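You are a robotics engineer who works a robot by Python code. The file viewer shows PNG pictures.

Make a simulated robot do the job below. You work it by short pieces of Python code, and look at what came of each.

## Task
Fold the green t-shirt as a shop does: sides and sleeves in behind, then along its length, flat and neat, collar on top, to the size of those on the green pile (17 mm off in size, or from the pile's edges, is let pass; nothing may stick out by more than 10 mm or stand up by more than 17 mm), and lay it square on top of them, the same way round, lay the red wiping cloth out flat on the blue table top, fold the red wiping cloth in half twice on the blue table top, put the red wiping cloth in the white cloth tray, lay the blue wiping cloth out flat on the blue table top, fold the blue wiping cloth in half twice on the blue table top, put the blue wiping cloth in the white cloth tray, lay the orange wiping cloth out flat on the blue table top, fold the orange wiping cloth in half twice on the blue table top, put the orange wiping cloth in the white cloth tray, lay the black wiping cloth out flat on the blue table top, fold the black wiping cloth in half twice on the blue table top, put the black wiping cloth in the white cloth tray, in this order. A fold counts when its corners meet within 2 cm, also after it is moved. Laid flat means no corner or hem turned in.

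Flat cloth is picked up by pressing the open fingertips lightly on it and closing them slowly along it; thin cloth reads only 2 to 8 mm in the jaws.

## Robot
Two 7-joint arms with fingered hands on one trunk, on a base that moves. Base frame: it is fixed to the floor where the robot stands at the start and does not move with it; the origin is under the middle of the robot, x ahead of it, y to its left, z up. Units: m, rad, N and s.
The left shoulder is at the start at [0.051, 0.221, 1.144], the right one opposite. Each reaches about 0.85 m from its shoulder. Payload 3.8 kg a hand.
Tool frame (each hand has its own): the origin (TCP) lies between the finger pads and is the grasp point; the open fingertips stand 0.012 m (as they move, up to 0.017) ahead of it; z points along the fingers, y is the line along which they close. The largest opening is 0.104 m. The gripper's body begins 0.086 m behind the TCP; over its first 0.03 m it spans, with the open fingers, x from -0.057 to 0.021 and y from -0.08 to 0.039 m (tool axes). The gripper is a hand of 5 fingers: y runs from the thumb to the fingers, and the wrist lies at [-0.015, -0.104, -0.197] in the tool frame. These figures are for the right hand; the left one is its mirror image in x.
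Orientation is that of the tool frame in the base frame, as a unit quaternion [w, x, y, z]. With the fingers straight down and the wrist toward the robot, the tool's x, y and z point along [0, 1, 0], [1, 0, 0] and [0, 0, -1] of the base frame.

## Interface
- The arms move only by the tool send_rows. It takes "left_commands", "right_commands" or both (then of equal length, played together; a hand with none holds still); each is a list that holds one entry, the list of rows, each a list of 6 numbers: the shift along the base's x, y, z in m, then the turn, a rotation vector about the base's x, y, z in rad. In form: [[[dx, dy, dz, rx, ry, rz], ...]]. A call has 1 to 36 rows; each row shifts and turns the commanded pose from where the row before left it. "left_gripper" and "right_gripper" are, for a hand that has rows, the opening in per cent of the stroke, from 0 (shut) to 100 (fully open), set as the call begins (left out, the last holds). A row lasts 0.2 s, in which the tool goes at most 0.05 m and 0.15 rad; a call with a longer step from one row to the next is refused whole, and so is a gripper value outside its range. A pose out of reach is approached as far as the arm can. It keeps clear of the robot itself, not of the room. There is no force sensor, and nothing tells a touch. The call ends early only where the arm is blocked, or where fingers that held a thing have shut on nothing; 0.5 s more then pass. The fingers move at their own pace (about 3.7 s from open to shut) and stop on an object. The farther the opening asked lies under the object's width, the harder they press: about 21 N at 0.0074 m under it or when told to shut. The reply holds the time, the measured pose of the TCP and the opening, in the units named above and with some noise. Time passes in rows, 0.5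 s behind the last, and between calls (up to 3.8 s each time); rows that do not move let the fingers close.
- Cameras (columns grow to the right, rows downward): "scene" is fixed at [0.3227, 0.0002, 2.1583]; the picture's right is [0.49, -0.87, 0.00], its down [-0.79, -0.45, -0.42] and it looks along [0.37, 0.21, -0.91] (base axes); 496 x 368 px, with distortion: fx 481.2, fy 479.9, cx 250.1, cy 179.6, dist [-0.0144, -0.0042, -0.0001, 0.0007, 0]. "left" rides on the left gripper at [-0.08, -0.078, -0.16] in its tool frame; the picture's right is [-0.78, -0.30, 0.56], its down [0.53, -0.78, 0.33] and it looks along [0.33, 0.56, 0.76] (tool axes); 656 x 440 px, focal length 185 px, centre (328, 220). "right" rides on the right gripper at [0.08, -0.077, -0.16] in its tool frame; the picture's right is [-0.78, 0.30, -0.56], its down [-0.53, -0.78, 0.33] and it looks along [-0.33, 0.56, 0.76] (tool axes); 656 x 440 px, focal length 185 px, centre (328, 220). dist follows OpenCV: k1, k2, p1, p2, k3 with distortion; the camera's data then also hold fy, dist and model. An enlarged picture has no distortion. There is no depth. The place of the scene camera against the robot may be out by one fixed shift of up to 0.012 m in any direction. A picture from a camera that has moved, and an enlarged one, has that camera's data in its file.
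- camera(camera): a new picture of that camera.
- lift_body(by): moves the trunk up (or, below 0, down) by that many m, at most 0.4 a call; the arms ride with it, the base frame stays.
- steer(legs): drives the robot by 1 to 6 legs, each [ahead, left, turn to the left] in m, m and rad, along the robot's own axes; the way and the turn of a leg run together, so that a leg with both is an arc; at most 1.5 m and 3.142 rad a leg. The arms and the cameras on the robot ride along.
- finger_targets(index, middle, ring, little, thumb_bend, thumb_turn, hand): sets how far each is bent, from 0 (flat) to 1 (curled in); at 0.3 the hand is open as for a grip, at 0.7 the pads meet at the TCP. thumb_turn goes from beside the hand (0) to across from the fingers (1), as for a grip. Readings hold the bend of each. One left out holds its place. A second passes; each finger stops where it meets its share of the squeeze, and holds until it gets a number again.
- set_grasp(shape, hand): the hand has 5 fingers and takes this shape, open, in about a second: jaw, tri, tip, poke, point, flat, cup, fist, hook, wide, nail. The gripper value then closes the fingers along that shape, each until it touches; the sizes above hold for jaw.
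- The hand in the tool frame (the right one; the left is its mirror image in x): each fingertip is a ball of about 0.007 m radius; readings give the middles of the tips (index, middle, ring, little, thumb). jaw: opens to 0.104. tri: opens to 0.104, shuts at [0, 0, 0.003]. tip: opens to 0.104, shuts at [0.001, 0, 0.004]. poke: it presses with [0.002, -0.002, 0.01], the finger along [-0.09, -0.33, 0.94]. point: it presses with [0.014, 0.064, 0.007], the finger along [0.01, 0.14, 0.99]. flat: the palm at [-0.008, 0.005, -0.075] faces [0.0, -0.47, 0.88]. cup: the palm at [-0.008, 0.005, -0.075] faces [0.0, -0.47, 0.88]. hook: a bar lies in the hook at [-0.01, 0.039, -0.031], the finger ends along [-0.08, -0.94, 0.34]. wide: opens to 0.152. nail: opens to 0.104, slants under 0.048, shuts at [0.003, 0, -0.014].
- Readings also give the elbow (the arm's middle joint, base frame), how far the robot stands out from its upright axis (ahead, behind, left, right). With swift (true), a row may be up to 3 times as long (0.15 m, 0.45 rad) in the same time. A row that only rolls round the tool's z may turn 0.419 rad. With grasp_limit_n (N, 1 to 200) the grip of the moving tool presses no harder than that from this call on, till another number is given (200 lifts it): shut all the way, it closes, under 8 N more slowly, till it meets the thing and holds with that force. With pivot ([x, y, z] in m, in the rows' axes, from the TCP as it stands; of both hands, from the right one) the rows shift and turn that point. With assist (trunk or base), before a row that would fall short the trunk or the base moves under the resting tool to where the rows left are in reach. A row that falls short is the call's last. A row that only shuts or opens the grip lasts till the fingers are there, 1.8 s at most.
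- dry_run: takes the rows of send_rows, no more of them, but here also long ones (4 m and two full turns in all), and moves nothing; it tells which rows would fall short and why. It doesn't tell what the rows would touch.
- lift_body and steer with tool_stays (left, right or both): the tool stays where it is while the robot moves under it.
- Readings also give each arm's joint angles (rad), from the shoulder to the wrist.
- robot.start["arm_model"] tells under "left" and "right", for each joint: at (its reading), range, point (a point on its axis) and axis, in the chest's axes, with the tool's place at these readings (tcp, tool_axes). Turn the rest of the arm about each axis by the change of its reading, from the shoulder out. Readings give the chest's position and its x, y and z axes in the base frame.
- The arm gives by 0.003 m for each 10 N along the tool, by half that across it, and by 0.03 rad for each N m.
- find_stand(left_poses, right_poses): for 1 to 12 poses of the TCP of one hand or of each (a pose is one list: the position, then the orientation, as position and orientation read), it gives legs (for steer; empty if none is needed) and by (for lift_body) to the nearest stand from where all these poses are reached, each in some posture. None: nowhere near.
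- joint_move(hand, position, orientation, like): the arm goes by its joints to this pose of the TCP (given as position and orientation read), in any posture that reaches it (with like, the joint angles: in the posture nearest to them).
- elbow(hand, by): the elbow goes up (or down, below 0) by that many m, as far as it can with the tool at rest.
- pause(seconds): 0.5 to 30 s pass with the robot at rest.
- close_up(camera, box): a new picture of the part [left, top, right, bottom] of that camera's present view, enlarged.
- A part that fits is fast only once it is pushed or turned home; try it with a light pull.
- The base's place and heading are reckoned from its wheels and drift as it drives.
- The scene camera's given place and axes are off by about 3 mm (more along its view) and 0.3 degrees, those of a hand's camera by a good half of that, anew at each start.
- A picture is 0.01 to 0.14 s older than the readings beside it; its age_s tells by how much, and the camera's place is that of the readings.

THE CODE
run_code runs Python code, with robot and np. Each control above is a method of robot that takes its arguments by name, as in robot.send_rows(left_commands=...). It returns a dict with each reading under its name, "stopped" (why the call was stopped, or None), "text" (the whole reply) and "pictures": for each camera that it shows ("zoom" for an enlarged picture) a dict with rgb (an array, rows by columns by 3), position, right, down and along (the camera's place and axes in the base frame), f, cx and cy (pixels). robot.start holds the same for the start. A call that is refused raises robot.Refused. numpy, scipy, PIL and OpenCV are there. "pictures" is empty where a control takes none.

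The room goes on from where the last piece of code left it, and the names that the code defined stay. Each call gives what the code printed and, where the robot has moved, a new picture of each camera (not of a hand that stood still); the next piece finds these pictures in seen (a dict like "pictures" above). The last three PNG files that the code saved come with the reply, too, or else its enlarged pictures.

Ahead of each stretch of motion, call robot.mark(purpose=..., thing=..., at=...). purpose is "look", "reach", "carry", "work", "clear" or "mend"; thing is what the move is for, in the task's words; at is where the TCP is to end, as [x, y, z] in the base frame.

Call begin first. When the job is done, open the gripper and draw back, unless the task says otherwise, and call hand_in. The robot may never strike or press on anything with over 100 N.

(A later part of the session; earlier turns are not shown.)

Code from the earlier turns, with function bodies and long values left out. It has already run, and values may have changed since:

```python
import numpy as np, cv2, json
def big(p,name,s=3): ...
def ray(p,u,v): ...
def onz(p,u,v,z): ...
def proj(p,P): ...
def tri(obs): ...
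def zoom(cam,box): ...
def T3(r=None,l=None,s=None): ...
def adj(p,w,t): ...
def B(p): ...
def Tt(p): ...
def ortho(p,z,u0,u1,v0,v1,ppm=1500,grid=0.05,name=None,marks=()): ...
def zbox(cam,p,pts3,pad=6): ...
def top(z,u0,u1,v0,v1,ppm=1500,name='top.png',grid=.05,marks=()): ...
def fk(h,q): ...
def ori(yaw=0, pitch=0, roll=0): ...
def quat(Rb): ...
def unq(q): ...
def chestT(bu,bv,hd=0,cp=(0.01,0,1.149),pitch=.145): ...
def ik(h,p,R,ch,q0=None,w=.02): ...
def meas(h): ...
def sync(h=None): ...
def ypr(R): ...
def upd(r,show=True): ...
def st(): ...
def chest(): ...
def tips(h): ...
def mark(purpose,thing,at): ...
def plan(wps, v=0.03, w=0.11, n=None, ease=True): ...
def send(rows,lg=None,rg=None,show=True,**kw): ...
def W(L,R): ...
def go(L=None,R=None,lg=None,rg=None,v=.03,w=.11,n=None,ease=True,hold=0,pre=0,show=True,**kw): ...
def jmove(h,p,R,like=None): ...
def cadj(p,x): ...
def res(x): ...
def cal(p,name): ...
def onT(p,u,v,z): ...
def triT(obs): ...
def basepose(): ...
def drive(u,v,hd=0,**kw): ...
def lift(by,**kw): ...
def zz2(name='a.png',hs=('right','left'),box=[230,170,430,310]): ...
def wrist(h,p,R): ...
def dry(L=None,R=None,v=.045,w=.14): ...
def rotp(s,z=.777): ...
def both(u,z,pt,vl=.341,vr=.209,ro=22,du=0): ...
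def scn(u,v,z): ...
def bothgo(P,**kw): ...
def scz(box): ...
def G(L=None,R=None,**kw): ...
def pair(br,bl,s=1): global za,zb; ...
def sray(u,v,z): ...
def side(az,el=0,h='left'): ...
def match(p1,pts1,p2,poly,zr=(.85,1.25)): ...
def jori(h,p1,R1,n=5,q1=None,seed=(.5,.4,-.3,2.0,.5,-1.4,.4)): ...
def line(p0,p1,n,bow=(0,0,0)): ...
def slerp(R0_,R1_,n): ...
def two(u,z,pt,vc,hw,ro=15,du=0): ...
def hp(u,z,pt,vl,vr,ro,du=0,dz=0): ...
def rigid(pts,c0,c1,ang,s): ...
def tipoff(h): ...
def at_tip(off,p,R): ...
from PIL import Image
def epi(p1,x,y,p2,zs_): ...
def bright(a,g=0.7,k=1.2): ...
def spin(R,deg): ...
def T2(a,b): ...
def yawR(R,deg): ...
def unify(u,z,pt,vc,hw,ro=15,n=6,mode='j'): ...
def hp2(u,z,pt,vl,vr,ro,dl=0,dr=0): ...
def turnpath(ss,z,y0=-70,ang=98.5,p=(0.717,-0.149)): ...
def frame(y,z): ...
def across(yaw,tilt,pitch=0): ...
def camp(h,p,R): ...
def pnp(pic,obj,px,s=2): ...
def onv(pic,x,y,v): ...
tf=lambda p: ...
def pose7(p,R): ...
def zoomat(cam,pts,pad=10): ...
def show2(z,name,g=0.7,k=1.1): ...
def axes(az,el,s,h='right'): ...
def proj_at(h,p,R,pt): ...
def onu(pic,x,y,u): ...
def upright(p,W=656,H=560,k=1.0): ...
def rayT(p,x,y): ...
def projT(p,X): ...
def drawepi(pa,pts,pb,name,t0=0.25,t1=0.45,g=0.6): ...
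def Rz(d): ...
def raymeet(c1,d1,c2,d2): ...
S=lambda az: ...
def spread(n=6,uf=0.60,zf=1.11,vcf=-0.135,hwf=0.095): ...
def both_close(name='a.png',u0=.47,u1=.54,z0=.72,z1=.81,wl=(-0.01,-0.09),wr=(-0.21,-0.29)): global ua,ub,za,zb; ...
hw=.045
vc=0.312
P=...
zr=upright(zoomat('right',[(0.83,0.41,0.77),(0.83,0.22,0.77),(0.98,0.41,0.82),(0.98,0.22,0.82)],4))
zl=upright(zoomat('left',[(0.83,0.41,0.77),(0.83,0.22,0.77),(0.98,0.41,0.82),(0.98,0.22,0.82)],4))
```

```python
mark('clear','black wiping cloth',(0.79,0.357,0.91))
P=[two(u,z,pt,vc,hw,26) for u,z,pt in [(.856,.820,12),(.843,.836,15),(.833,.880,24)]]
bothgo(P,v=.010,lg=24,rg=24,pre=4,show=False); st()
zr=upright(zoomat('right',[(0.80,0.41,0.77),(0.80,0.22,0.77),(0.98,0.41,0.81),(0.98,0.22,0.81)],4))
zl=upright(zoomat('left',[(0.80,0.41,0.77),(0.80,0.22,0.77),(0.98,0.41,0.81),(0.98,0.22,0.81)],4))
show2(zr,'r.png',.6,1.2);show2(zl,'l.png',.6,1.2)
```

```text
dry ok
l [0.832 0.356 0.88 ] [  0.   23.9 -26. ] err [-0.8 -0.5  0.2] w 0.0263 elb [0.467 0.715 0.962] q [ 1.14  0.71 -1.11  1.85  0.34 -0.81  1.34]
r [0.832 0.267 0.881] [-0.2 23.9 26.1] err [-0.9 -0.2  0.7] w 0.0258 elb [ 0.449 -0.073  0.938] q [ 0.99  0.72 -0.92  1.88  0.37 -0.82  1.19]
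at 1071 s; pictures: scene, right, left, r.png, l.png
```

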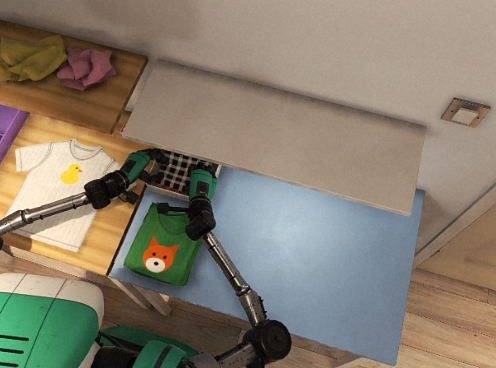

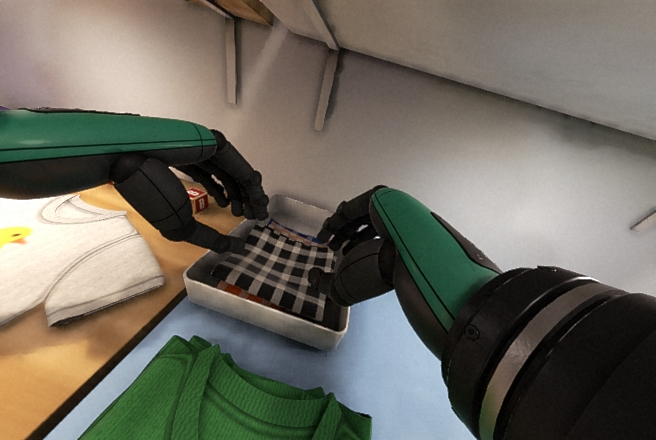

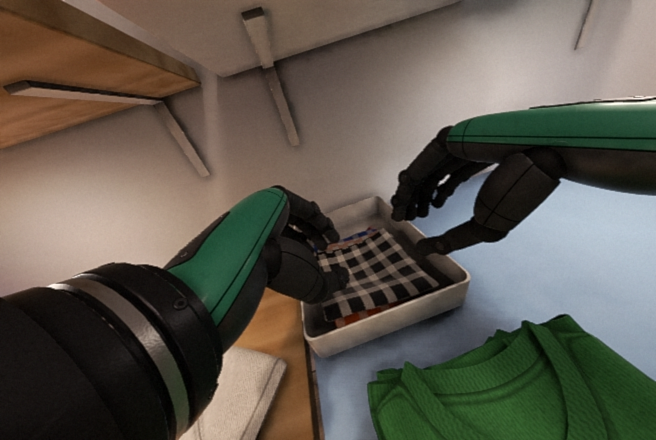

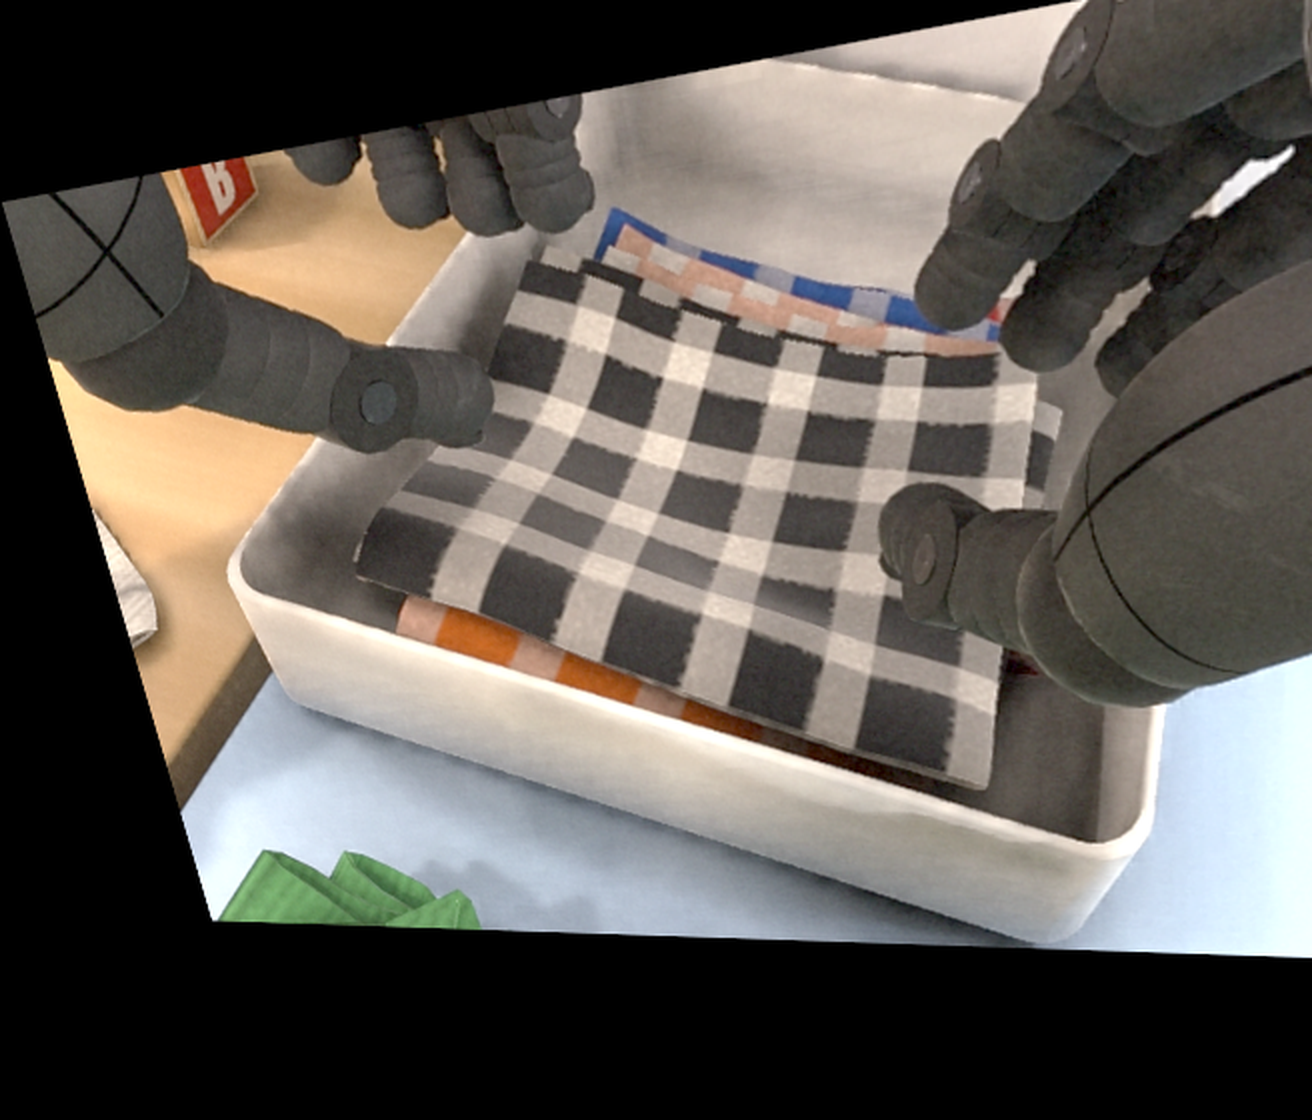

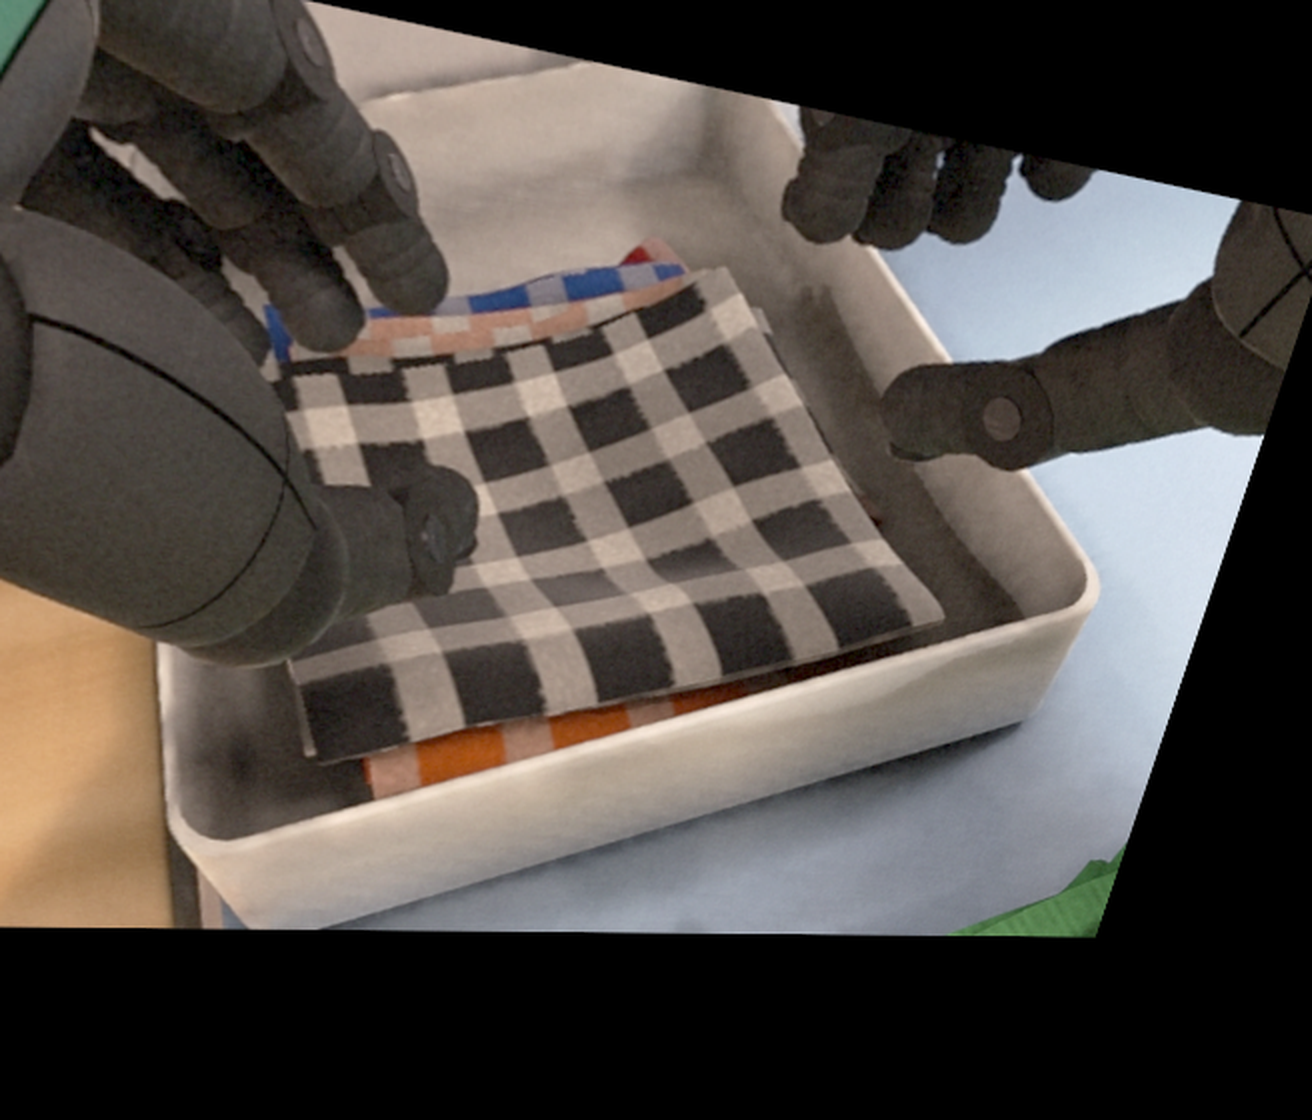

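```python
zr=upright(zoomat('right',[(0.92,0.41,0.78),(0.92,0.22,0.78),(0.97,0.41,0.81),(0.97,0.22,0.81)],3))
zl=upright(zoomat('left',[(0.92,0.41,0.78),(0.92,0.22,0.78),(0.97,0.41,0.81),(0.97,0.22,0.81)],3))
show2(zr,'r.png',.6,1.2);show2(zl,'l.png',.6,1.2)
```

```text
at 1071 s; pictures: r.png, l.png
```

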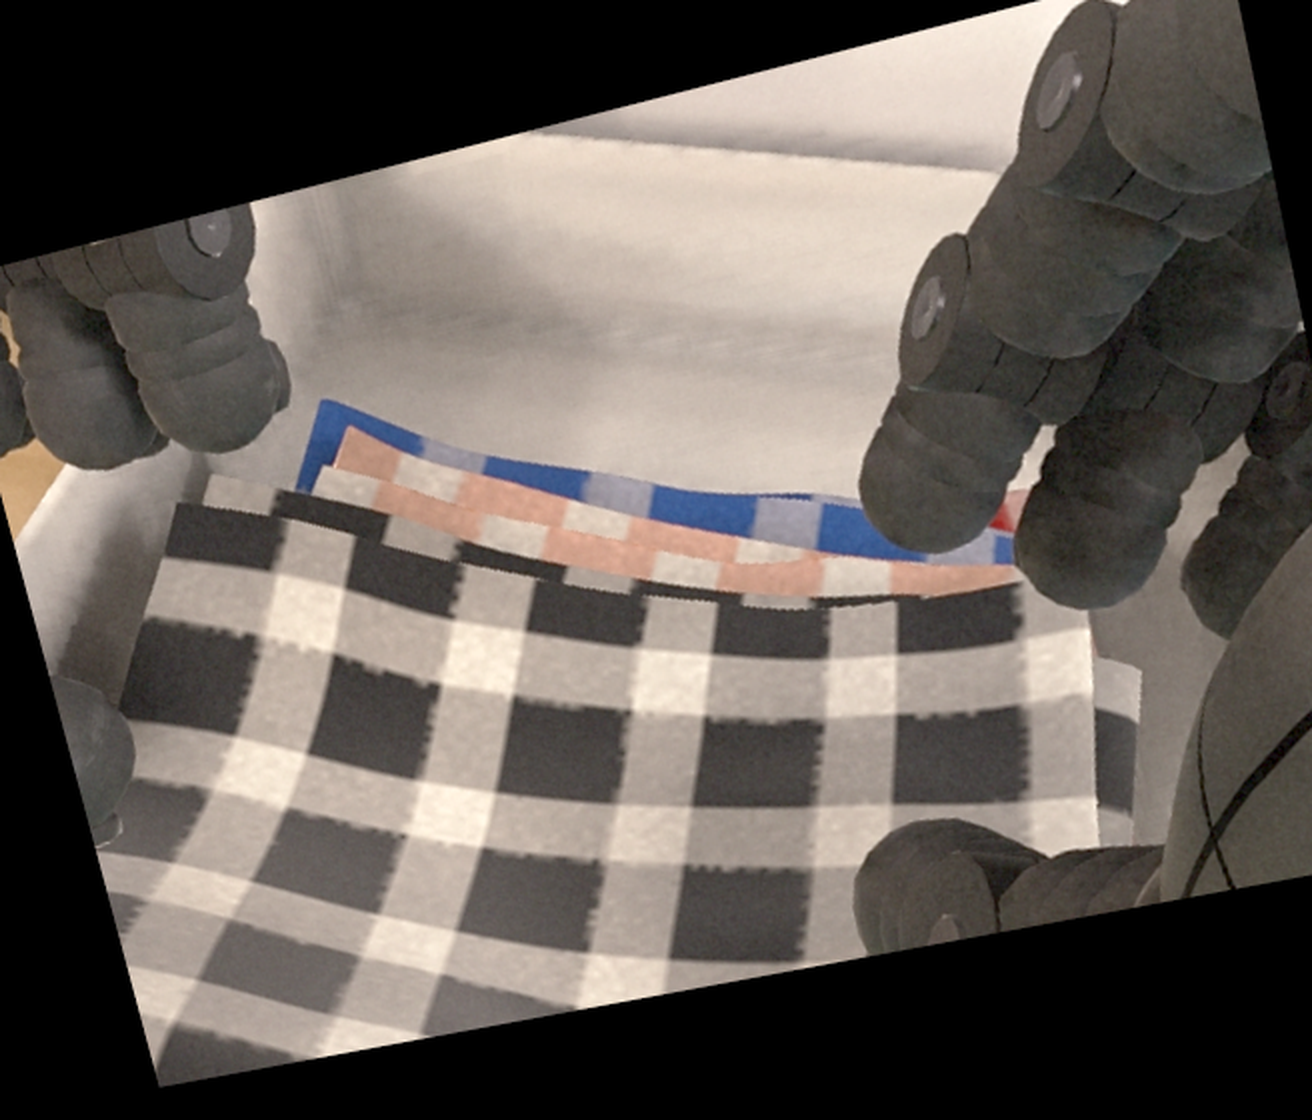

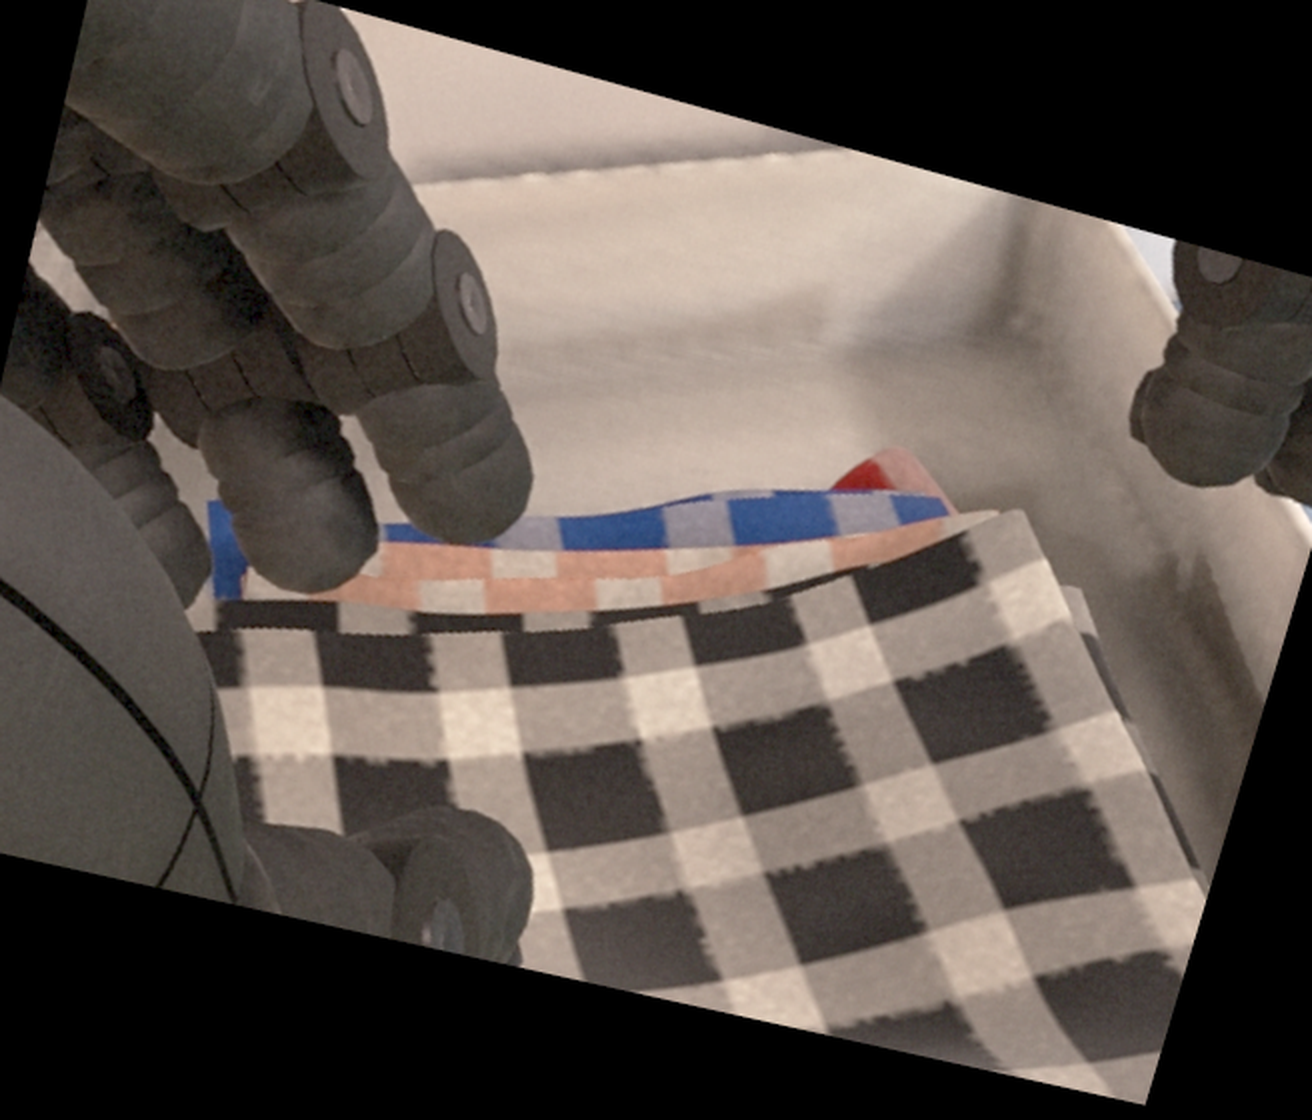

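```python
print('bottom right corner',T2((1141,670),(1079,588)))
print('bottom right stripe end',T2((1138,722),(1095,635)))
print('top edge stripe5 left',T2((1020,584),(967,534)),' X5',T2((1060,662),(1030,600)))
print('D X1',T2((305,612),(290,724)),'D edge s1R',T2((355,534),(315,631)),'D edge s1L',T2((284,521),(241,631)))
print('C edge s1R',T2((279,489),(219,601)),'C s2L',T2((390,514),(338,602)))
print('mid top',T2((672,683),(662,707)),T2((655,833),(718,866)))
```

```text
bottom right corner ([0.95, 0.239, 0.774], np.float64(5.8))
bottom right stripe end ([0.941, 0.239, 0.772], np.float64(5.6))
top edge stripe5 left ([0.95, 0.261, 0.789], np.float64(6.0))  X5 ([0.937, 0.253, 0.785], np.float64(6.8))
D X1 ([0.928, 0.374, 0.783], np.float64(4.9)) D edge s1R ([0.942, 0.369, 0.789], np.float64(4.4)) D edge s1L ([0.94, 0.381, 0.792], np.float64(3.5))
C edge s1R ([0.947, 0.384, 0.793], np.float64(3.7)) C s2L ([0.949, 0.366, 0.789], np.float64(4.2))
mid top ([0.936, 0.315, 0.771], np.float64(5.5)) ([0.903, 0.311, 0.769], np.float64(8.8))
at 1071 s; pictures: none, as the robot has not moved
```

```python
mark('clear','black wiping cloth',(0.60,0.42,1.0))
P=[two(.80,.905,28,vc,.052,26),two(.765,.93,32,vc,.062,26)]
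bothgo(P,v=.02,lg=70,rg=70,show=False); st()
zr=upright(zoomat('right',[(0.91,0.41,0.77),(0.91,0.22,0.77),(0.98,0.41,0.81),(0.98,0.22,0.81)],3))
zl=upright(zoomat('left',[(0.91,0.41,0.77),(0.91,0.22,0.77),(0.98,0.41,0.81),(0.98,0.22,0.81)],3))
show2(zr,'r.png',.6,1.2);show2(zl,'l.png',.6,1.2)
```

```text
dry ok
l [0.765 0.374 0.93 ] [  0.1  31.9 -25.9] err [-0.2 -0.4  0.1] w 0.0728 elb [0.427 0.758 0.971] q [ 1.05  0.9  -1.05  2.21  0.16 -0.9   1.46]
r [0.765 0.25  0.931] [-0.4 32.1 25.9] err [-0.4 -0.3  0.9] w 0.0722 elb [ 0.405 -0.117  0.95 ] q [ 0.86  0.92 -0.83  2.24  0.2  -0.88  1.33]
at 1072 s; pictures: scene, right, left, r.png, l.png
```

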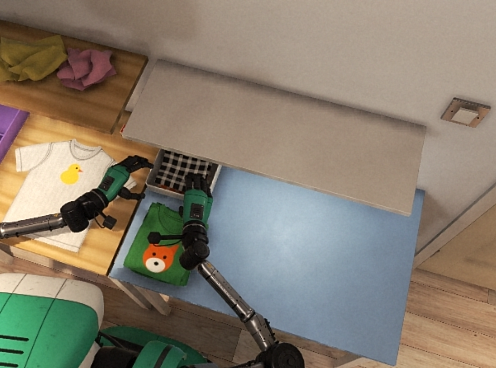

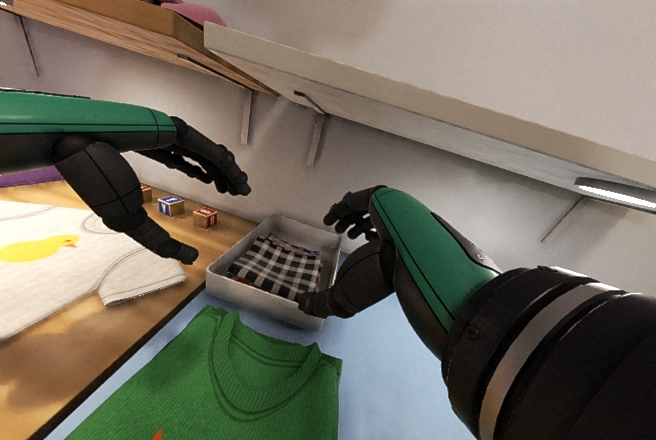

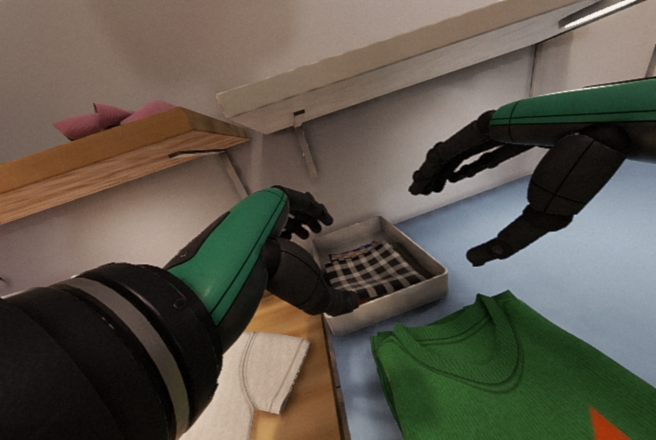

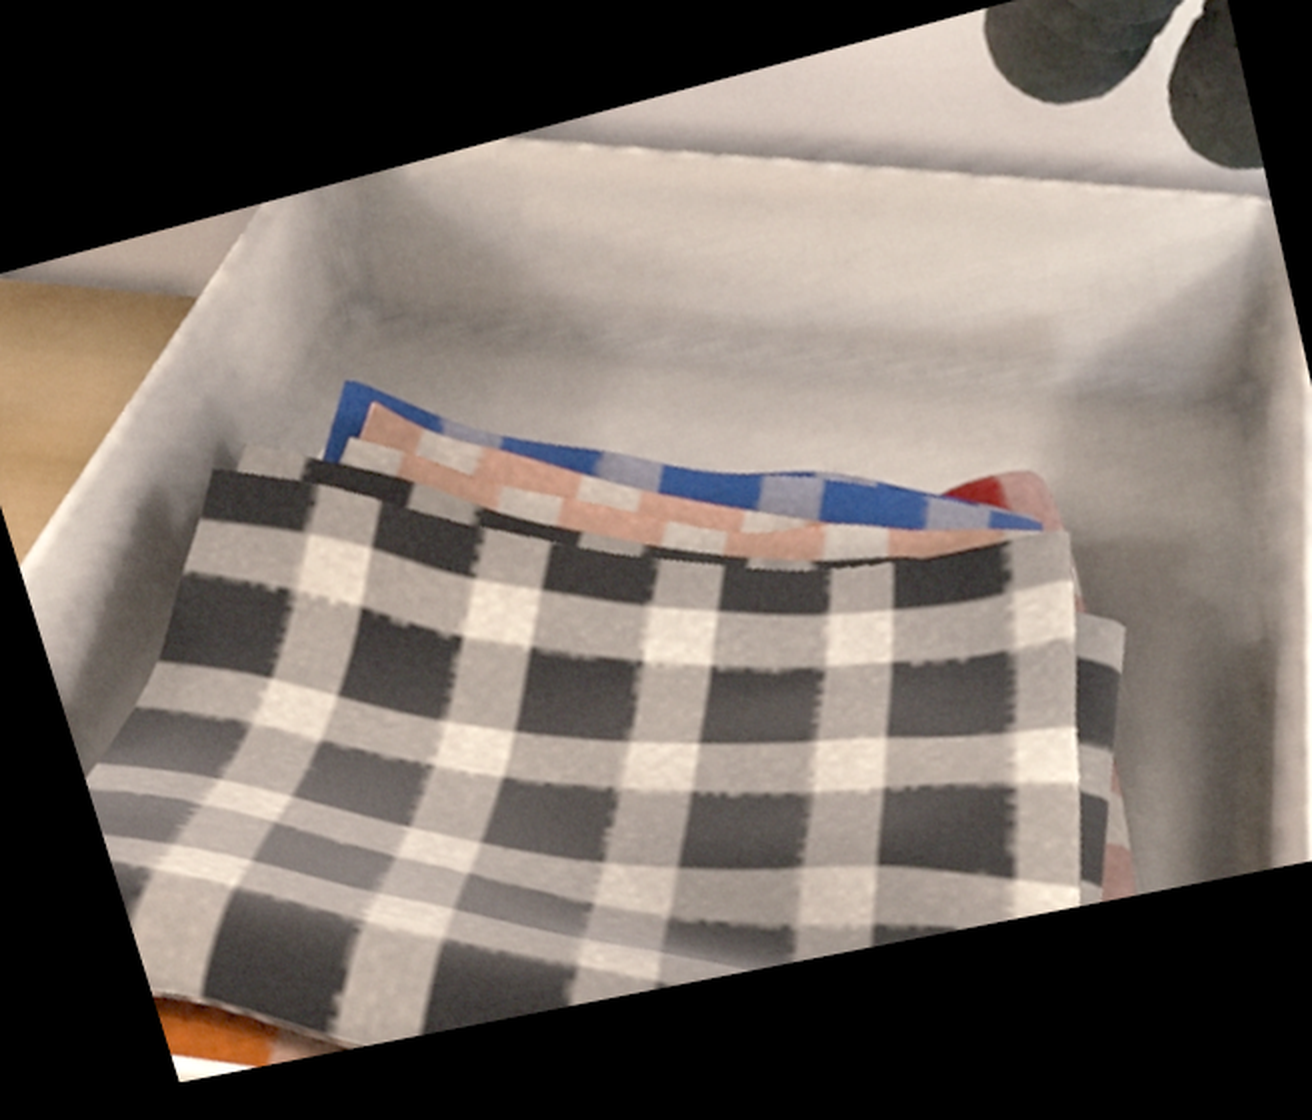

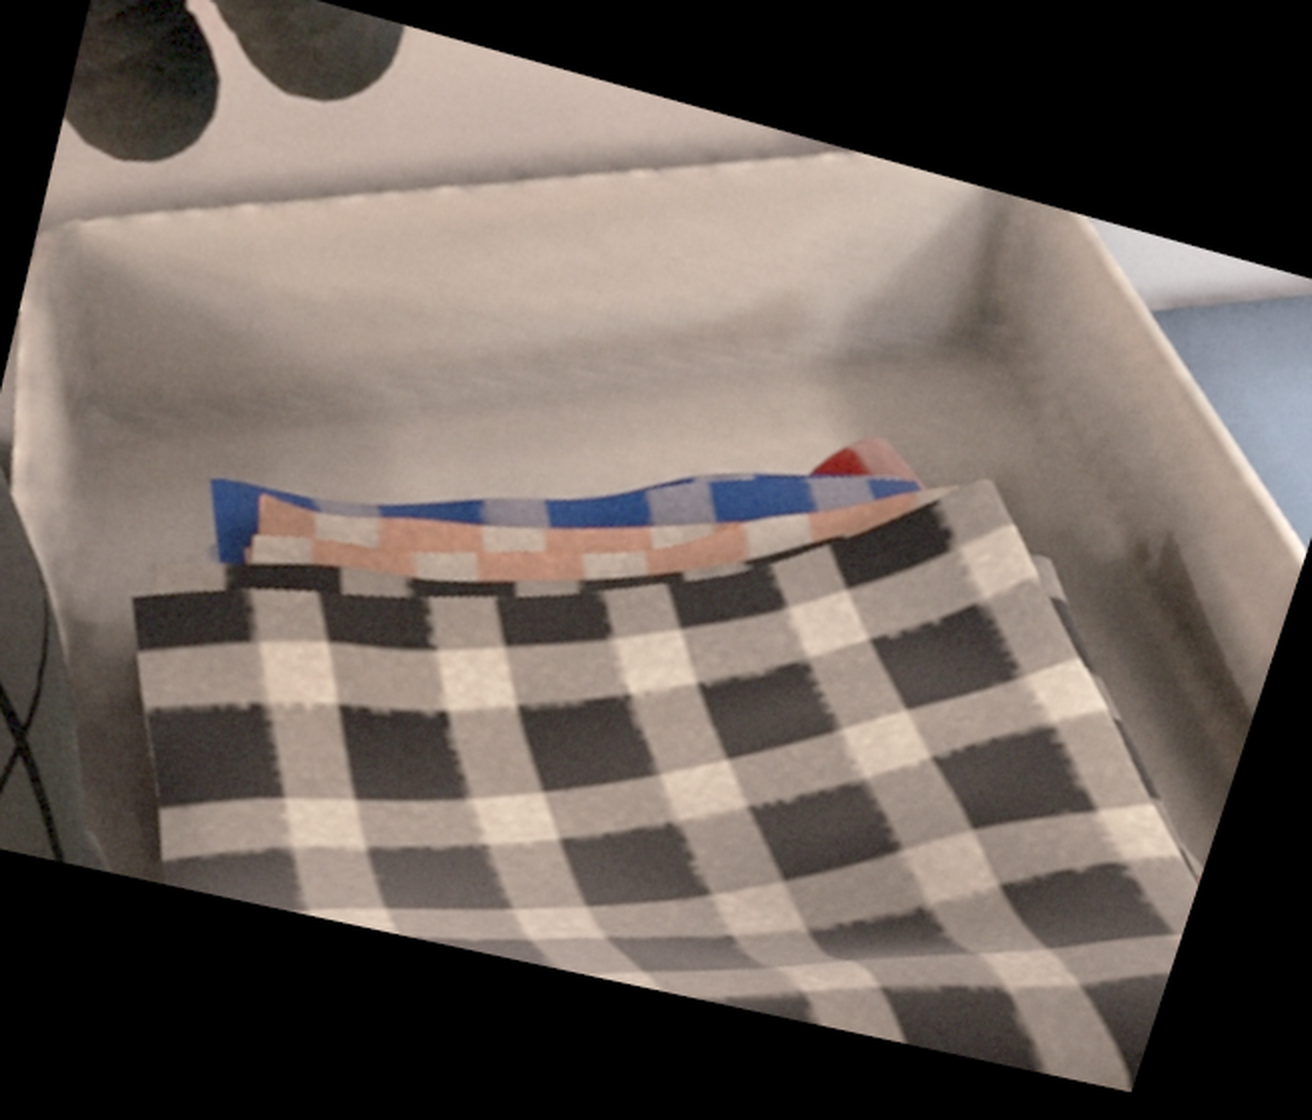

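```python
res={}
for n,a_,b_ in [('black D',(214,469),(133,598)),('black C',(245,445),(168,563)),('black top right',(1067,532),(991,479)),('black bottom right',(1125,625),(1047,559)),('black bottom right band',(1121,668),(1066,603)),('orange D',(351,437),(252,536)),('orange C',(372,402),(260,495)),('blue top',(346,380),(211,479))]:
    res[n]=T2(a_,b_); print(n,res[n])
d=lambda a,b: (1000*(np.array(res[a][0])-np.array(res[b][0]))).round(0)
print('D-C',d('black D','black C'),'right',d('black top right','black bottom right'),'orange D-C',d('orange D','orange C'))
zz=top(0.79,0.76,1.0,0.16,0.46,2400,'top.png',grid=.02)
```

```text
black D ([0.944, 0.399, 0.79], np.float64(4.9))
black C ([0.945, 0.393, 0.797], np.float64(4.4))
black top right ([0.954, 0.251, 0.79], np.float64(6.1))
black bottom right ([0.954, 0.239, 0.772], np.float64(6.9))
black bottom right band ([0.942, 0.239, 0.772], np.float64(8.0))
orange D ([0.961, 0.379, 0.789], np.float64(5.1))
orange C ([0.968, 0.377, 0.792], np.float64(4.9))
blue top ([0.979, 0.386, 0.789], np.float64(4.8))
D-C [-1.  6. -7.] right [ 0. 12. 18.] orange D-C [-7.  2. -3.]
at 1072 s; pictures: top.png
```

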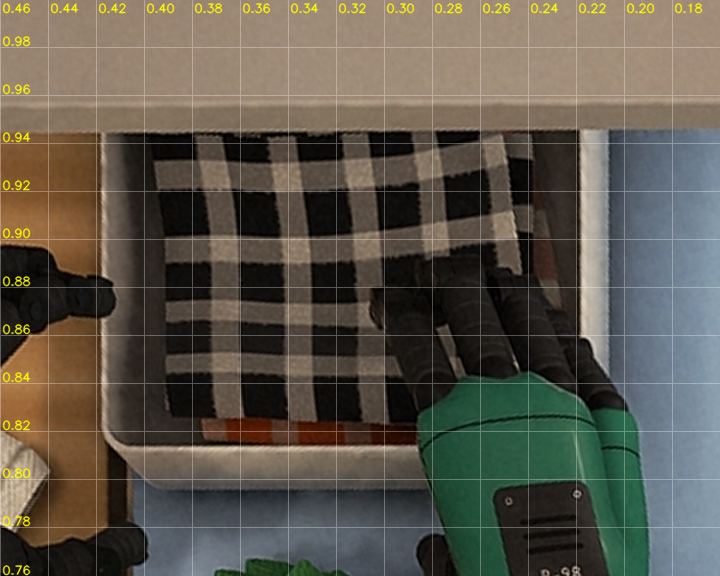

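```python
mark('clear','black wiping cloth',(0.57,0.11,0.96))
bothgo([two(.752,.962,34,vc,.068,26)],n=6,lg=100,rg=100,show=False)
r=drive(0.02,0.06)
zz=top(0.83,0.48,0.82,0.12,0.44,2600,'top.png',grid=.02)
zz=top(0.79,0.76,1.0,0.16,0.46,2400,'tray.png',grid=.02)
z1=upright(zoomat('left',[(0.53,0.18,0.756),(0.53,0.38,0.86),(0.77,0.18,0.756),(0.77,0.38,0.86),(1.04,0.21,0.76),(1.04,0.41,0.82)],6))
show2(z1,'l.png',.7,1.1)
```

```text
dry ok
l [0.57  0.114 0.962] [ -0.4  33.9 -25.7] err [0. 0. 0.] w 0.1036 elb [0.242 0.502 0.981] q [ 1.08  0.94 -1.    2.29  0.2  -0.95  1.45]
r [ 0.569 -0.022  0.963] [-0.4 34.3 26.1] err [0. 0. 0.] w 0.0991 elb [ 0.216 -0.39   0.961] q [ 0.87  0.97 -0.78  2.31  0.24 -0.9   1.33]
base [0.017 0.06  0.007] [0.62, 0.37, 0.51, 0.52]
at 1077 s; pictures: scene, right, left, top.png, tray.png, l.png
```

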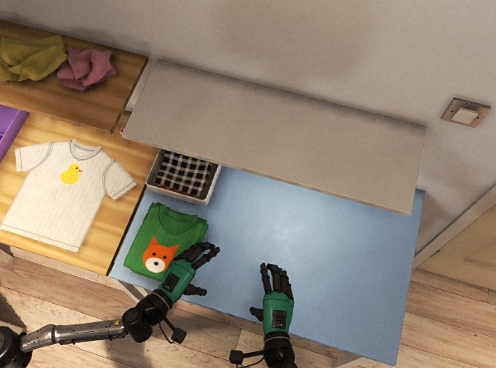

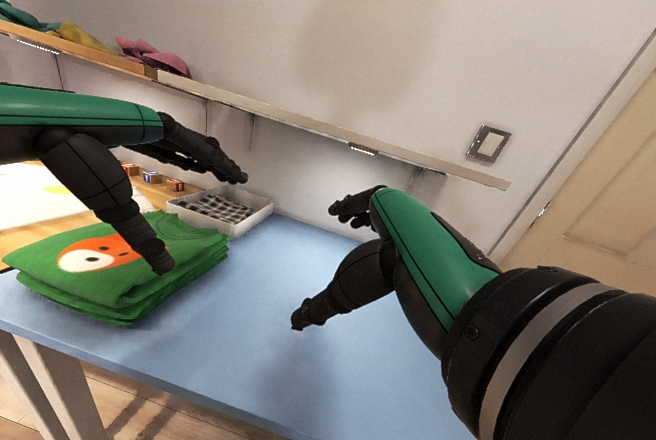

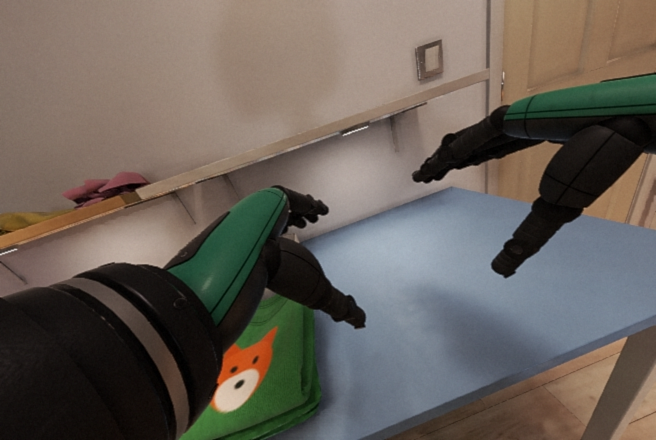

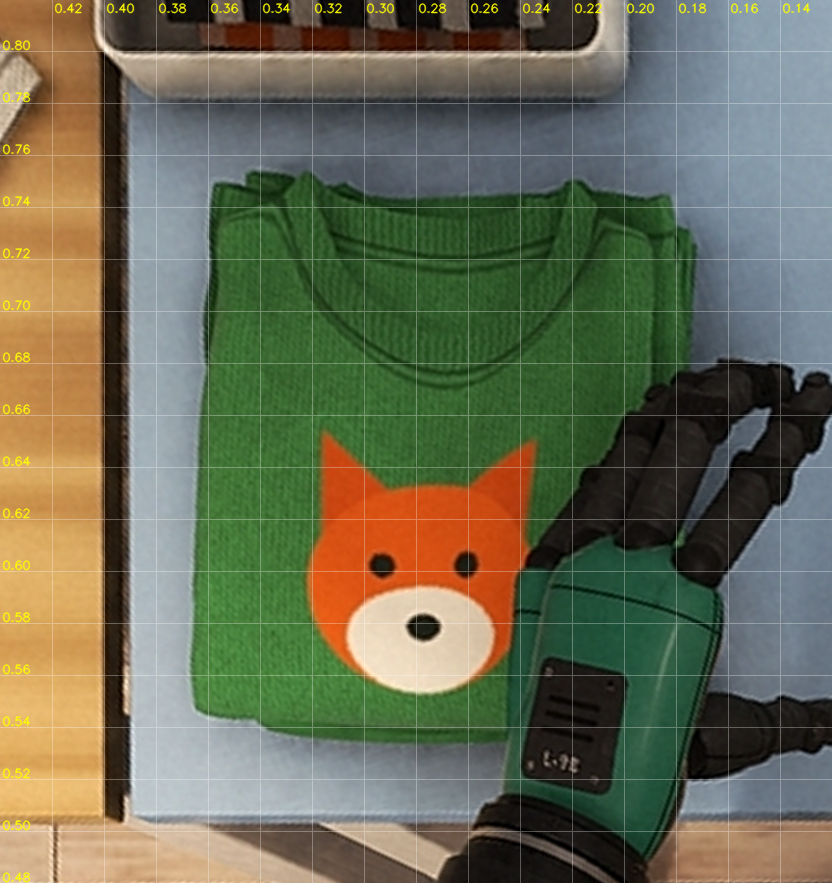

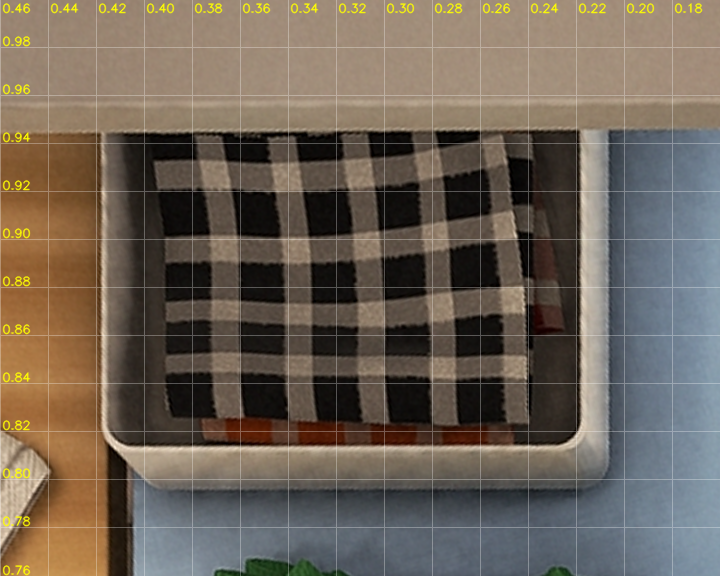

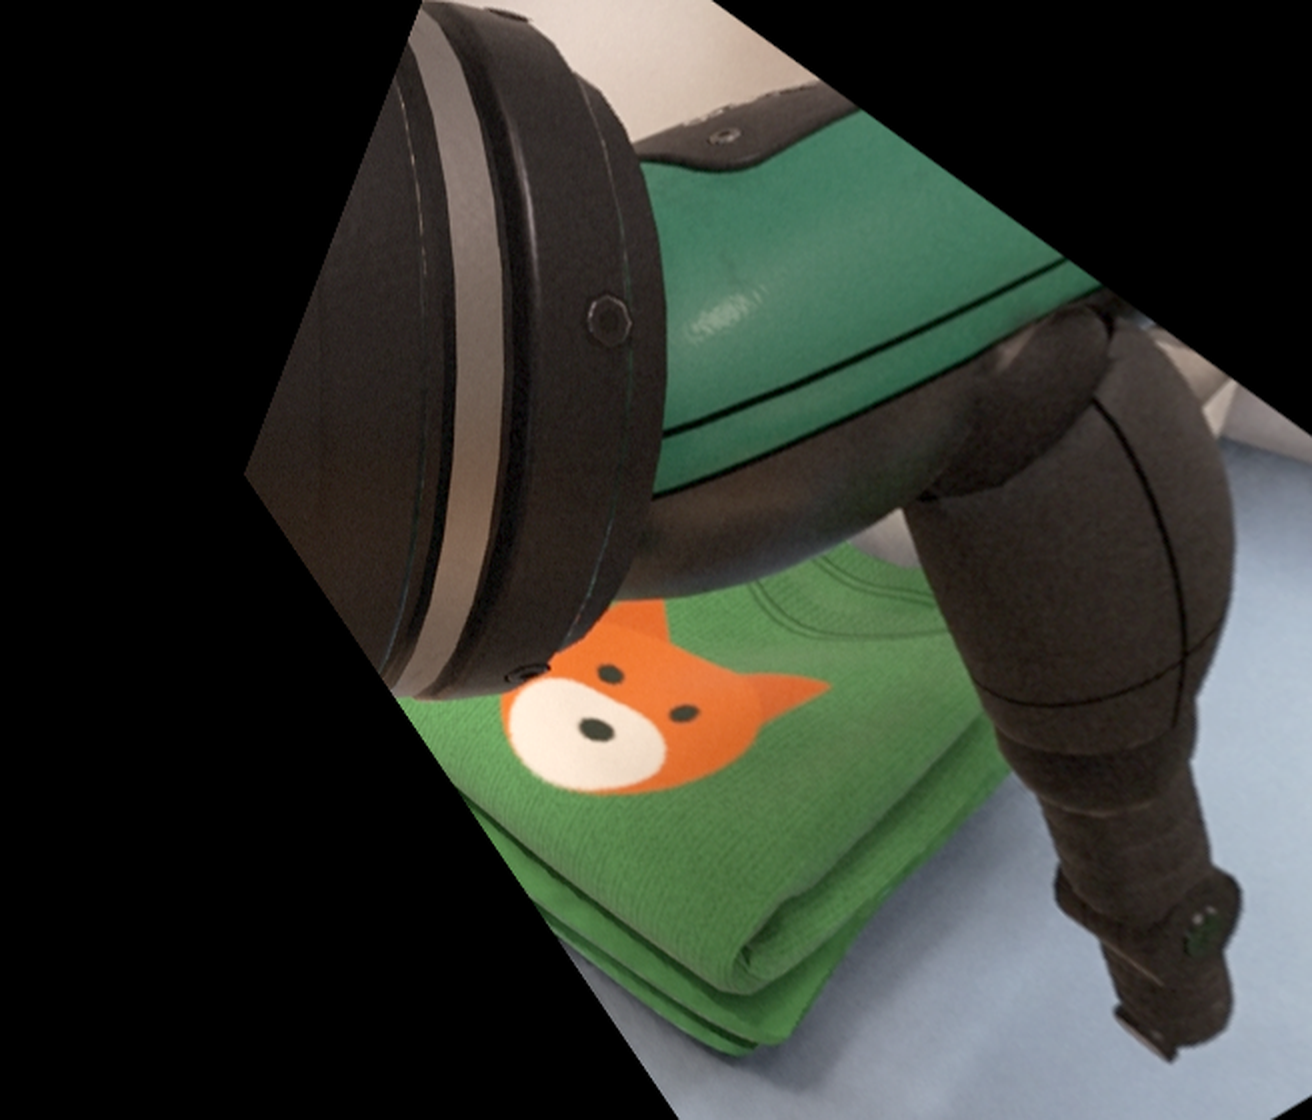

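```python
s0=robot.start['pictures']['scene']['rgb']; s1=robot.camera(camera='scene')['pictures']['scene']['rgb']
Image.fromarray(np.hstack([s0,s1])).resize((1984,736),Image.LANCZOS).save('cmp.png')
z1=upright(zoomat('right',[(0.53,0.18,0.756),(0.53,0.38,0.86),(0.77,0.18,0.756),(0.77,0.38,0.86),(1.04,0.21,0.76),(1.04,0.41,0.82)],6))
show2(z1,'r.png',.7,1.1)
```

```text
at 1077 s; pictures: cmp.png, r.png
```

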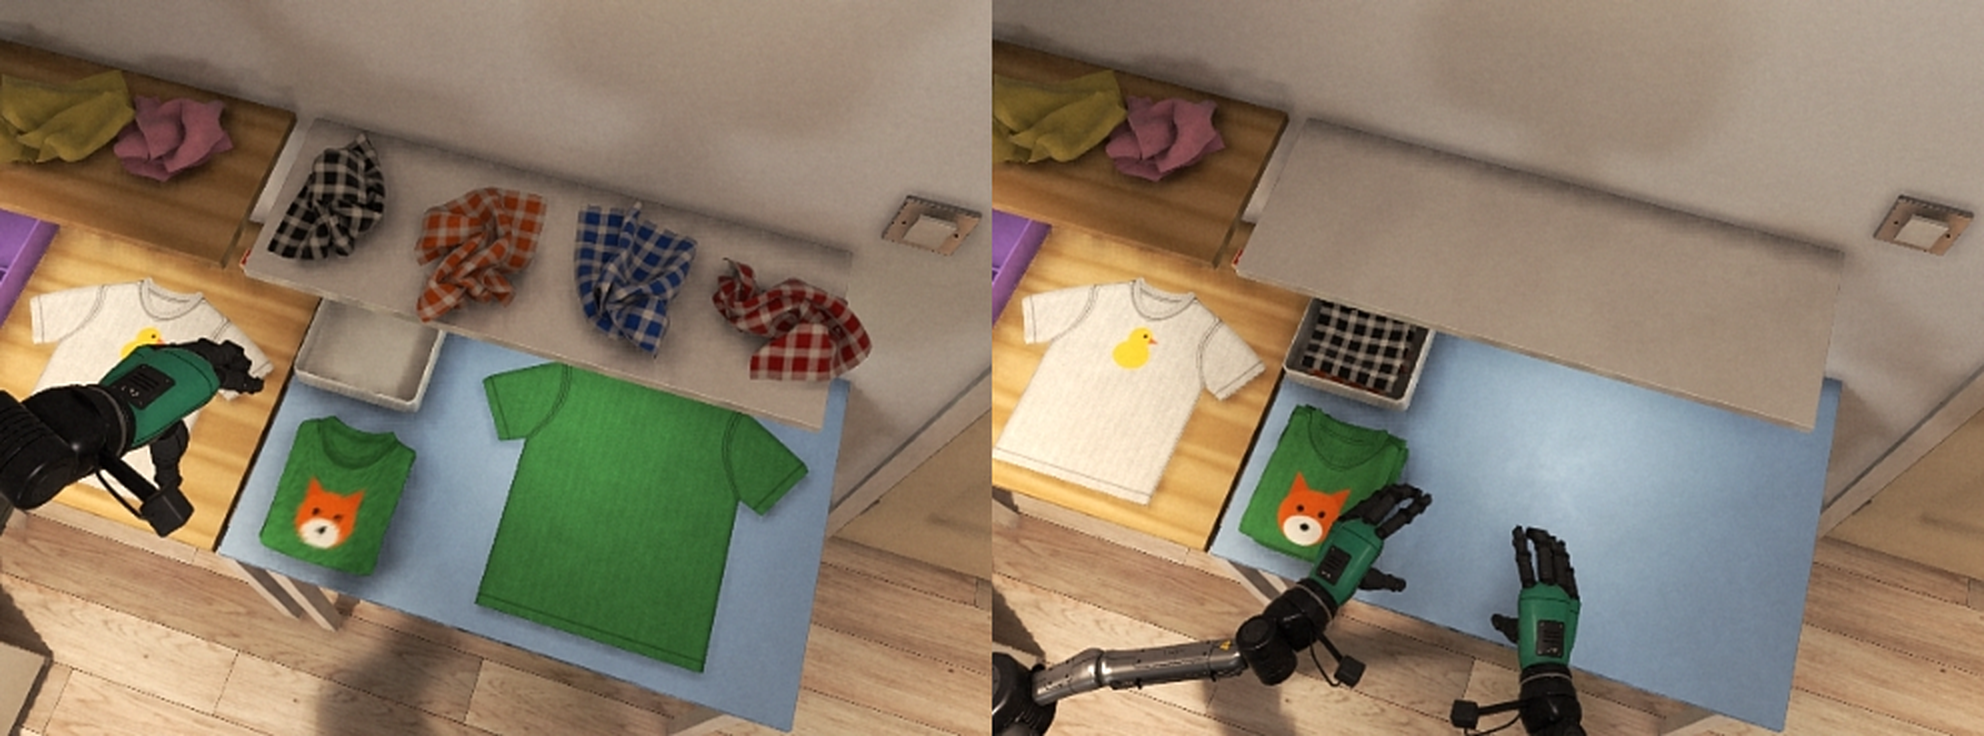

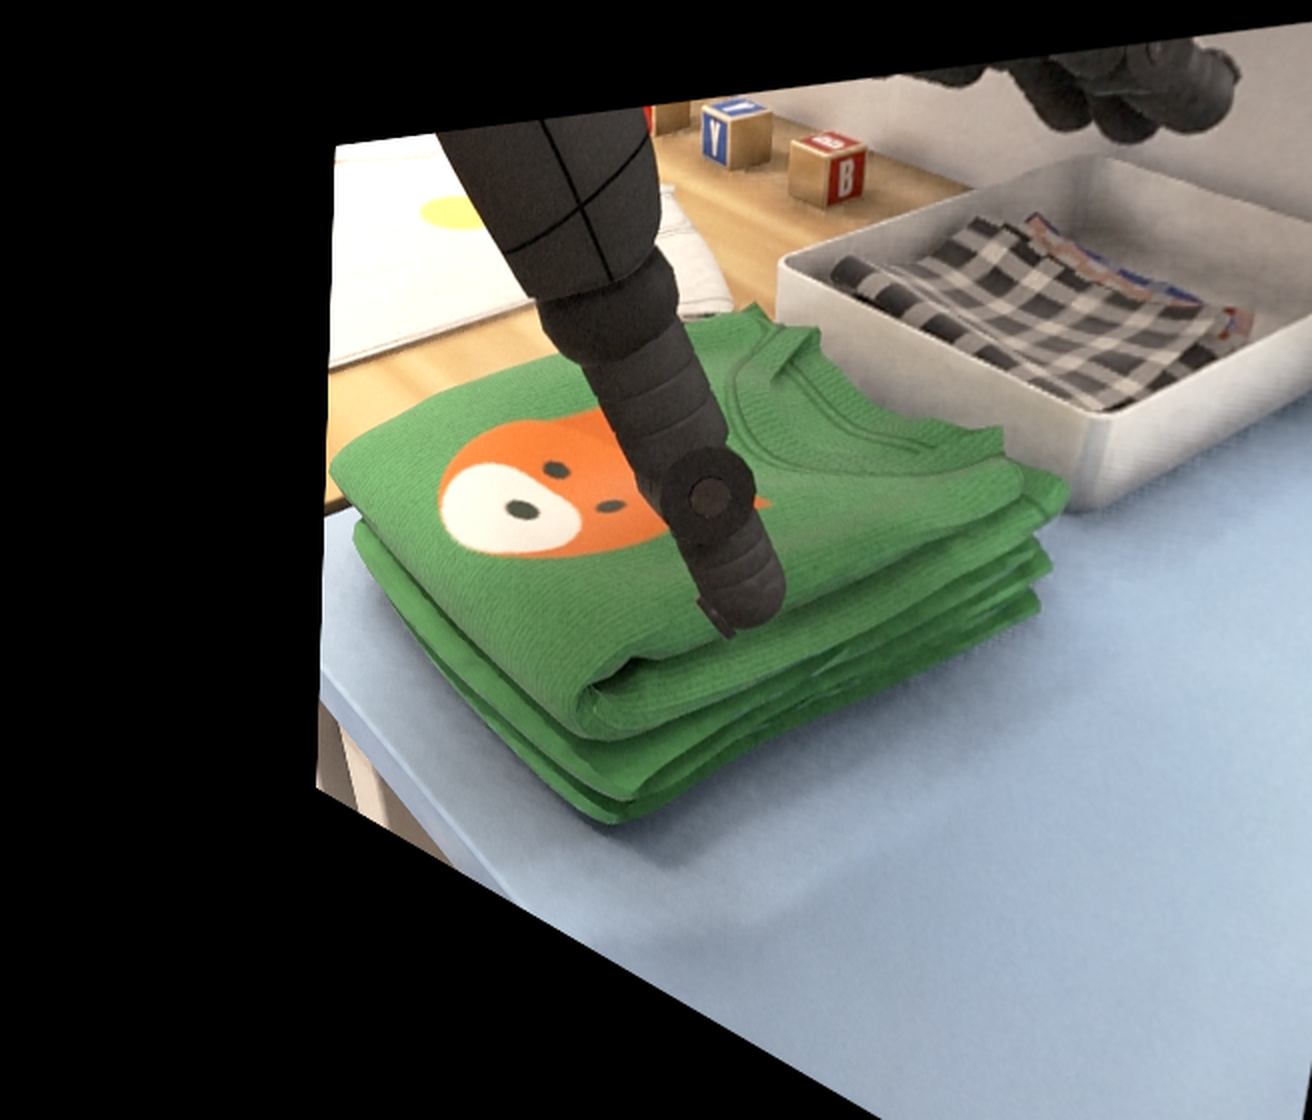

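Request:
hand_in()

```text
Handed in.
```

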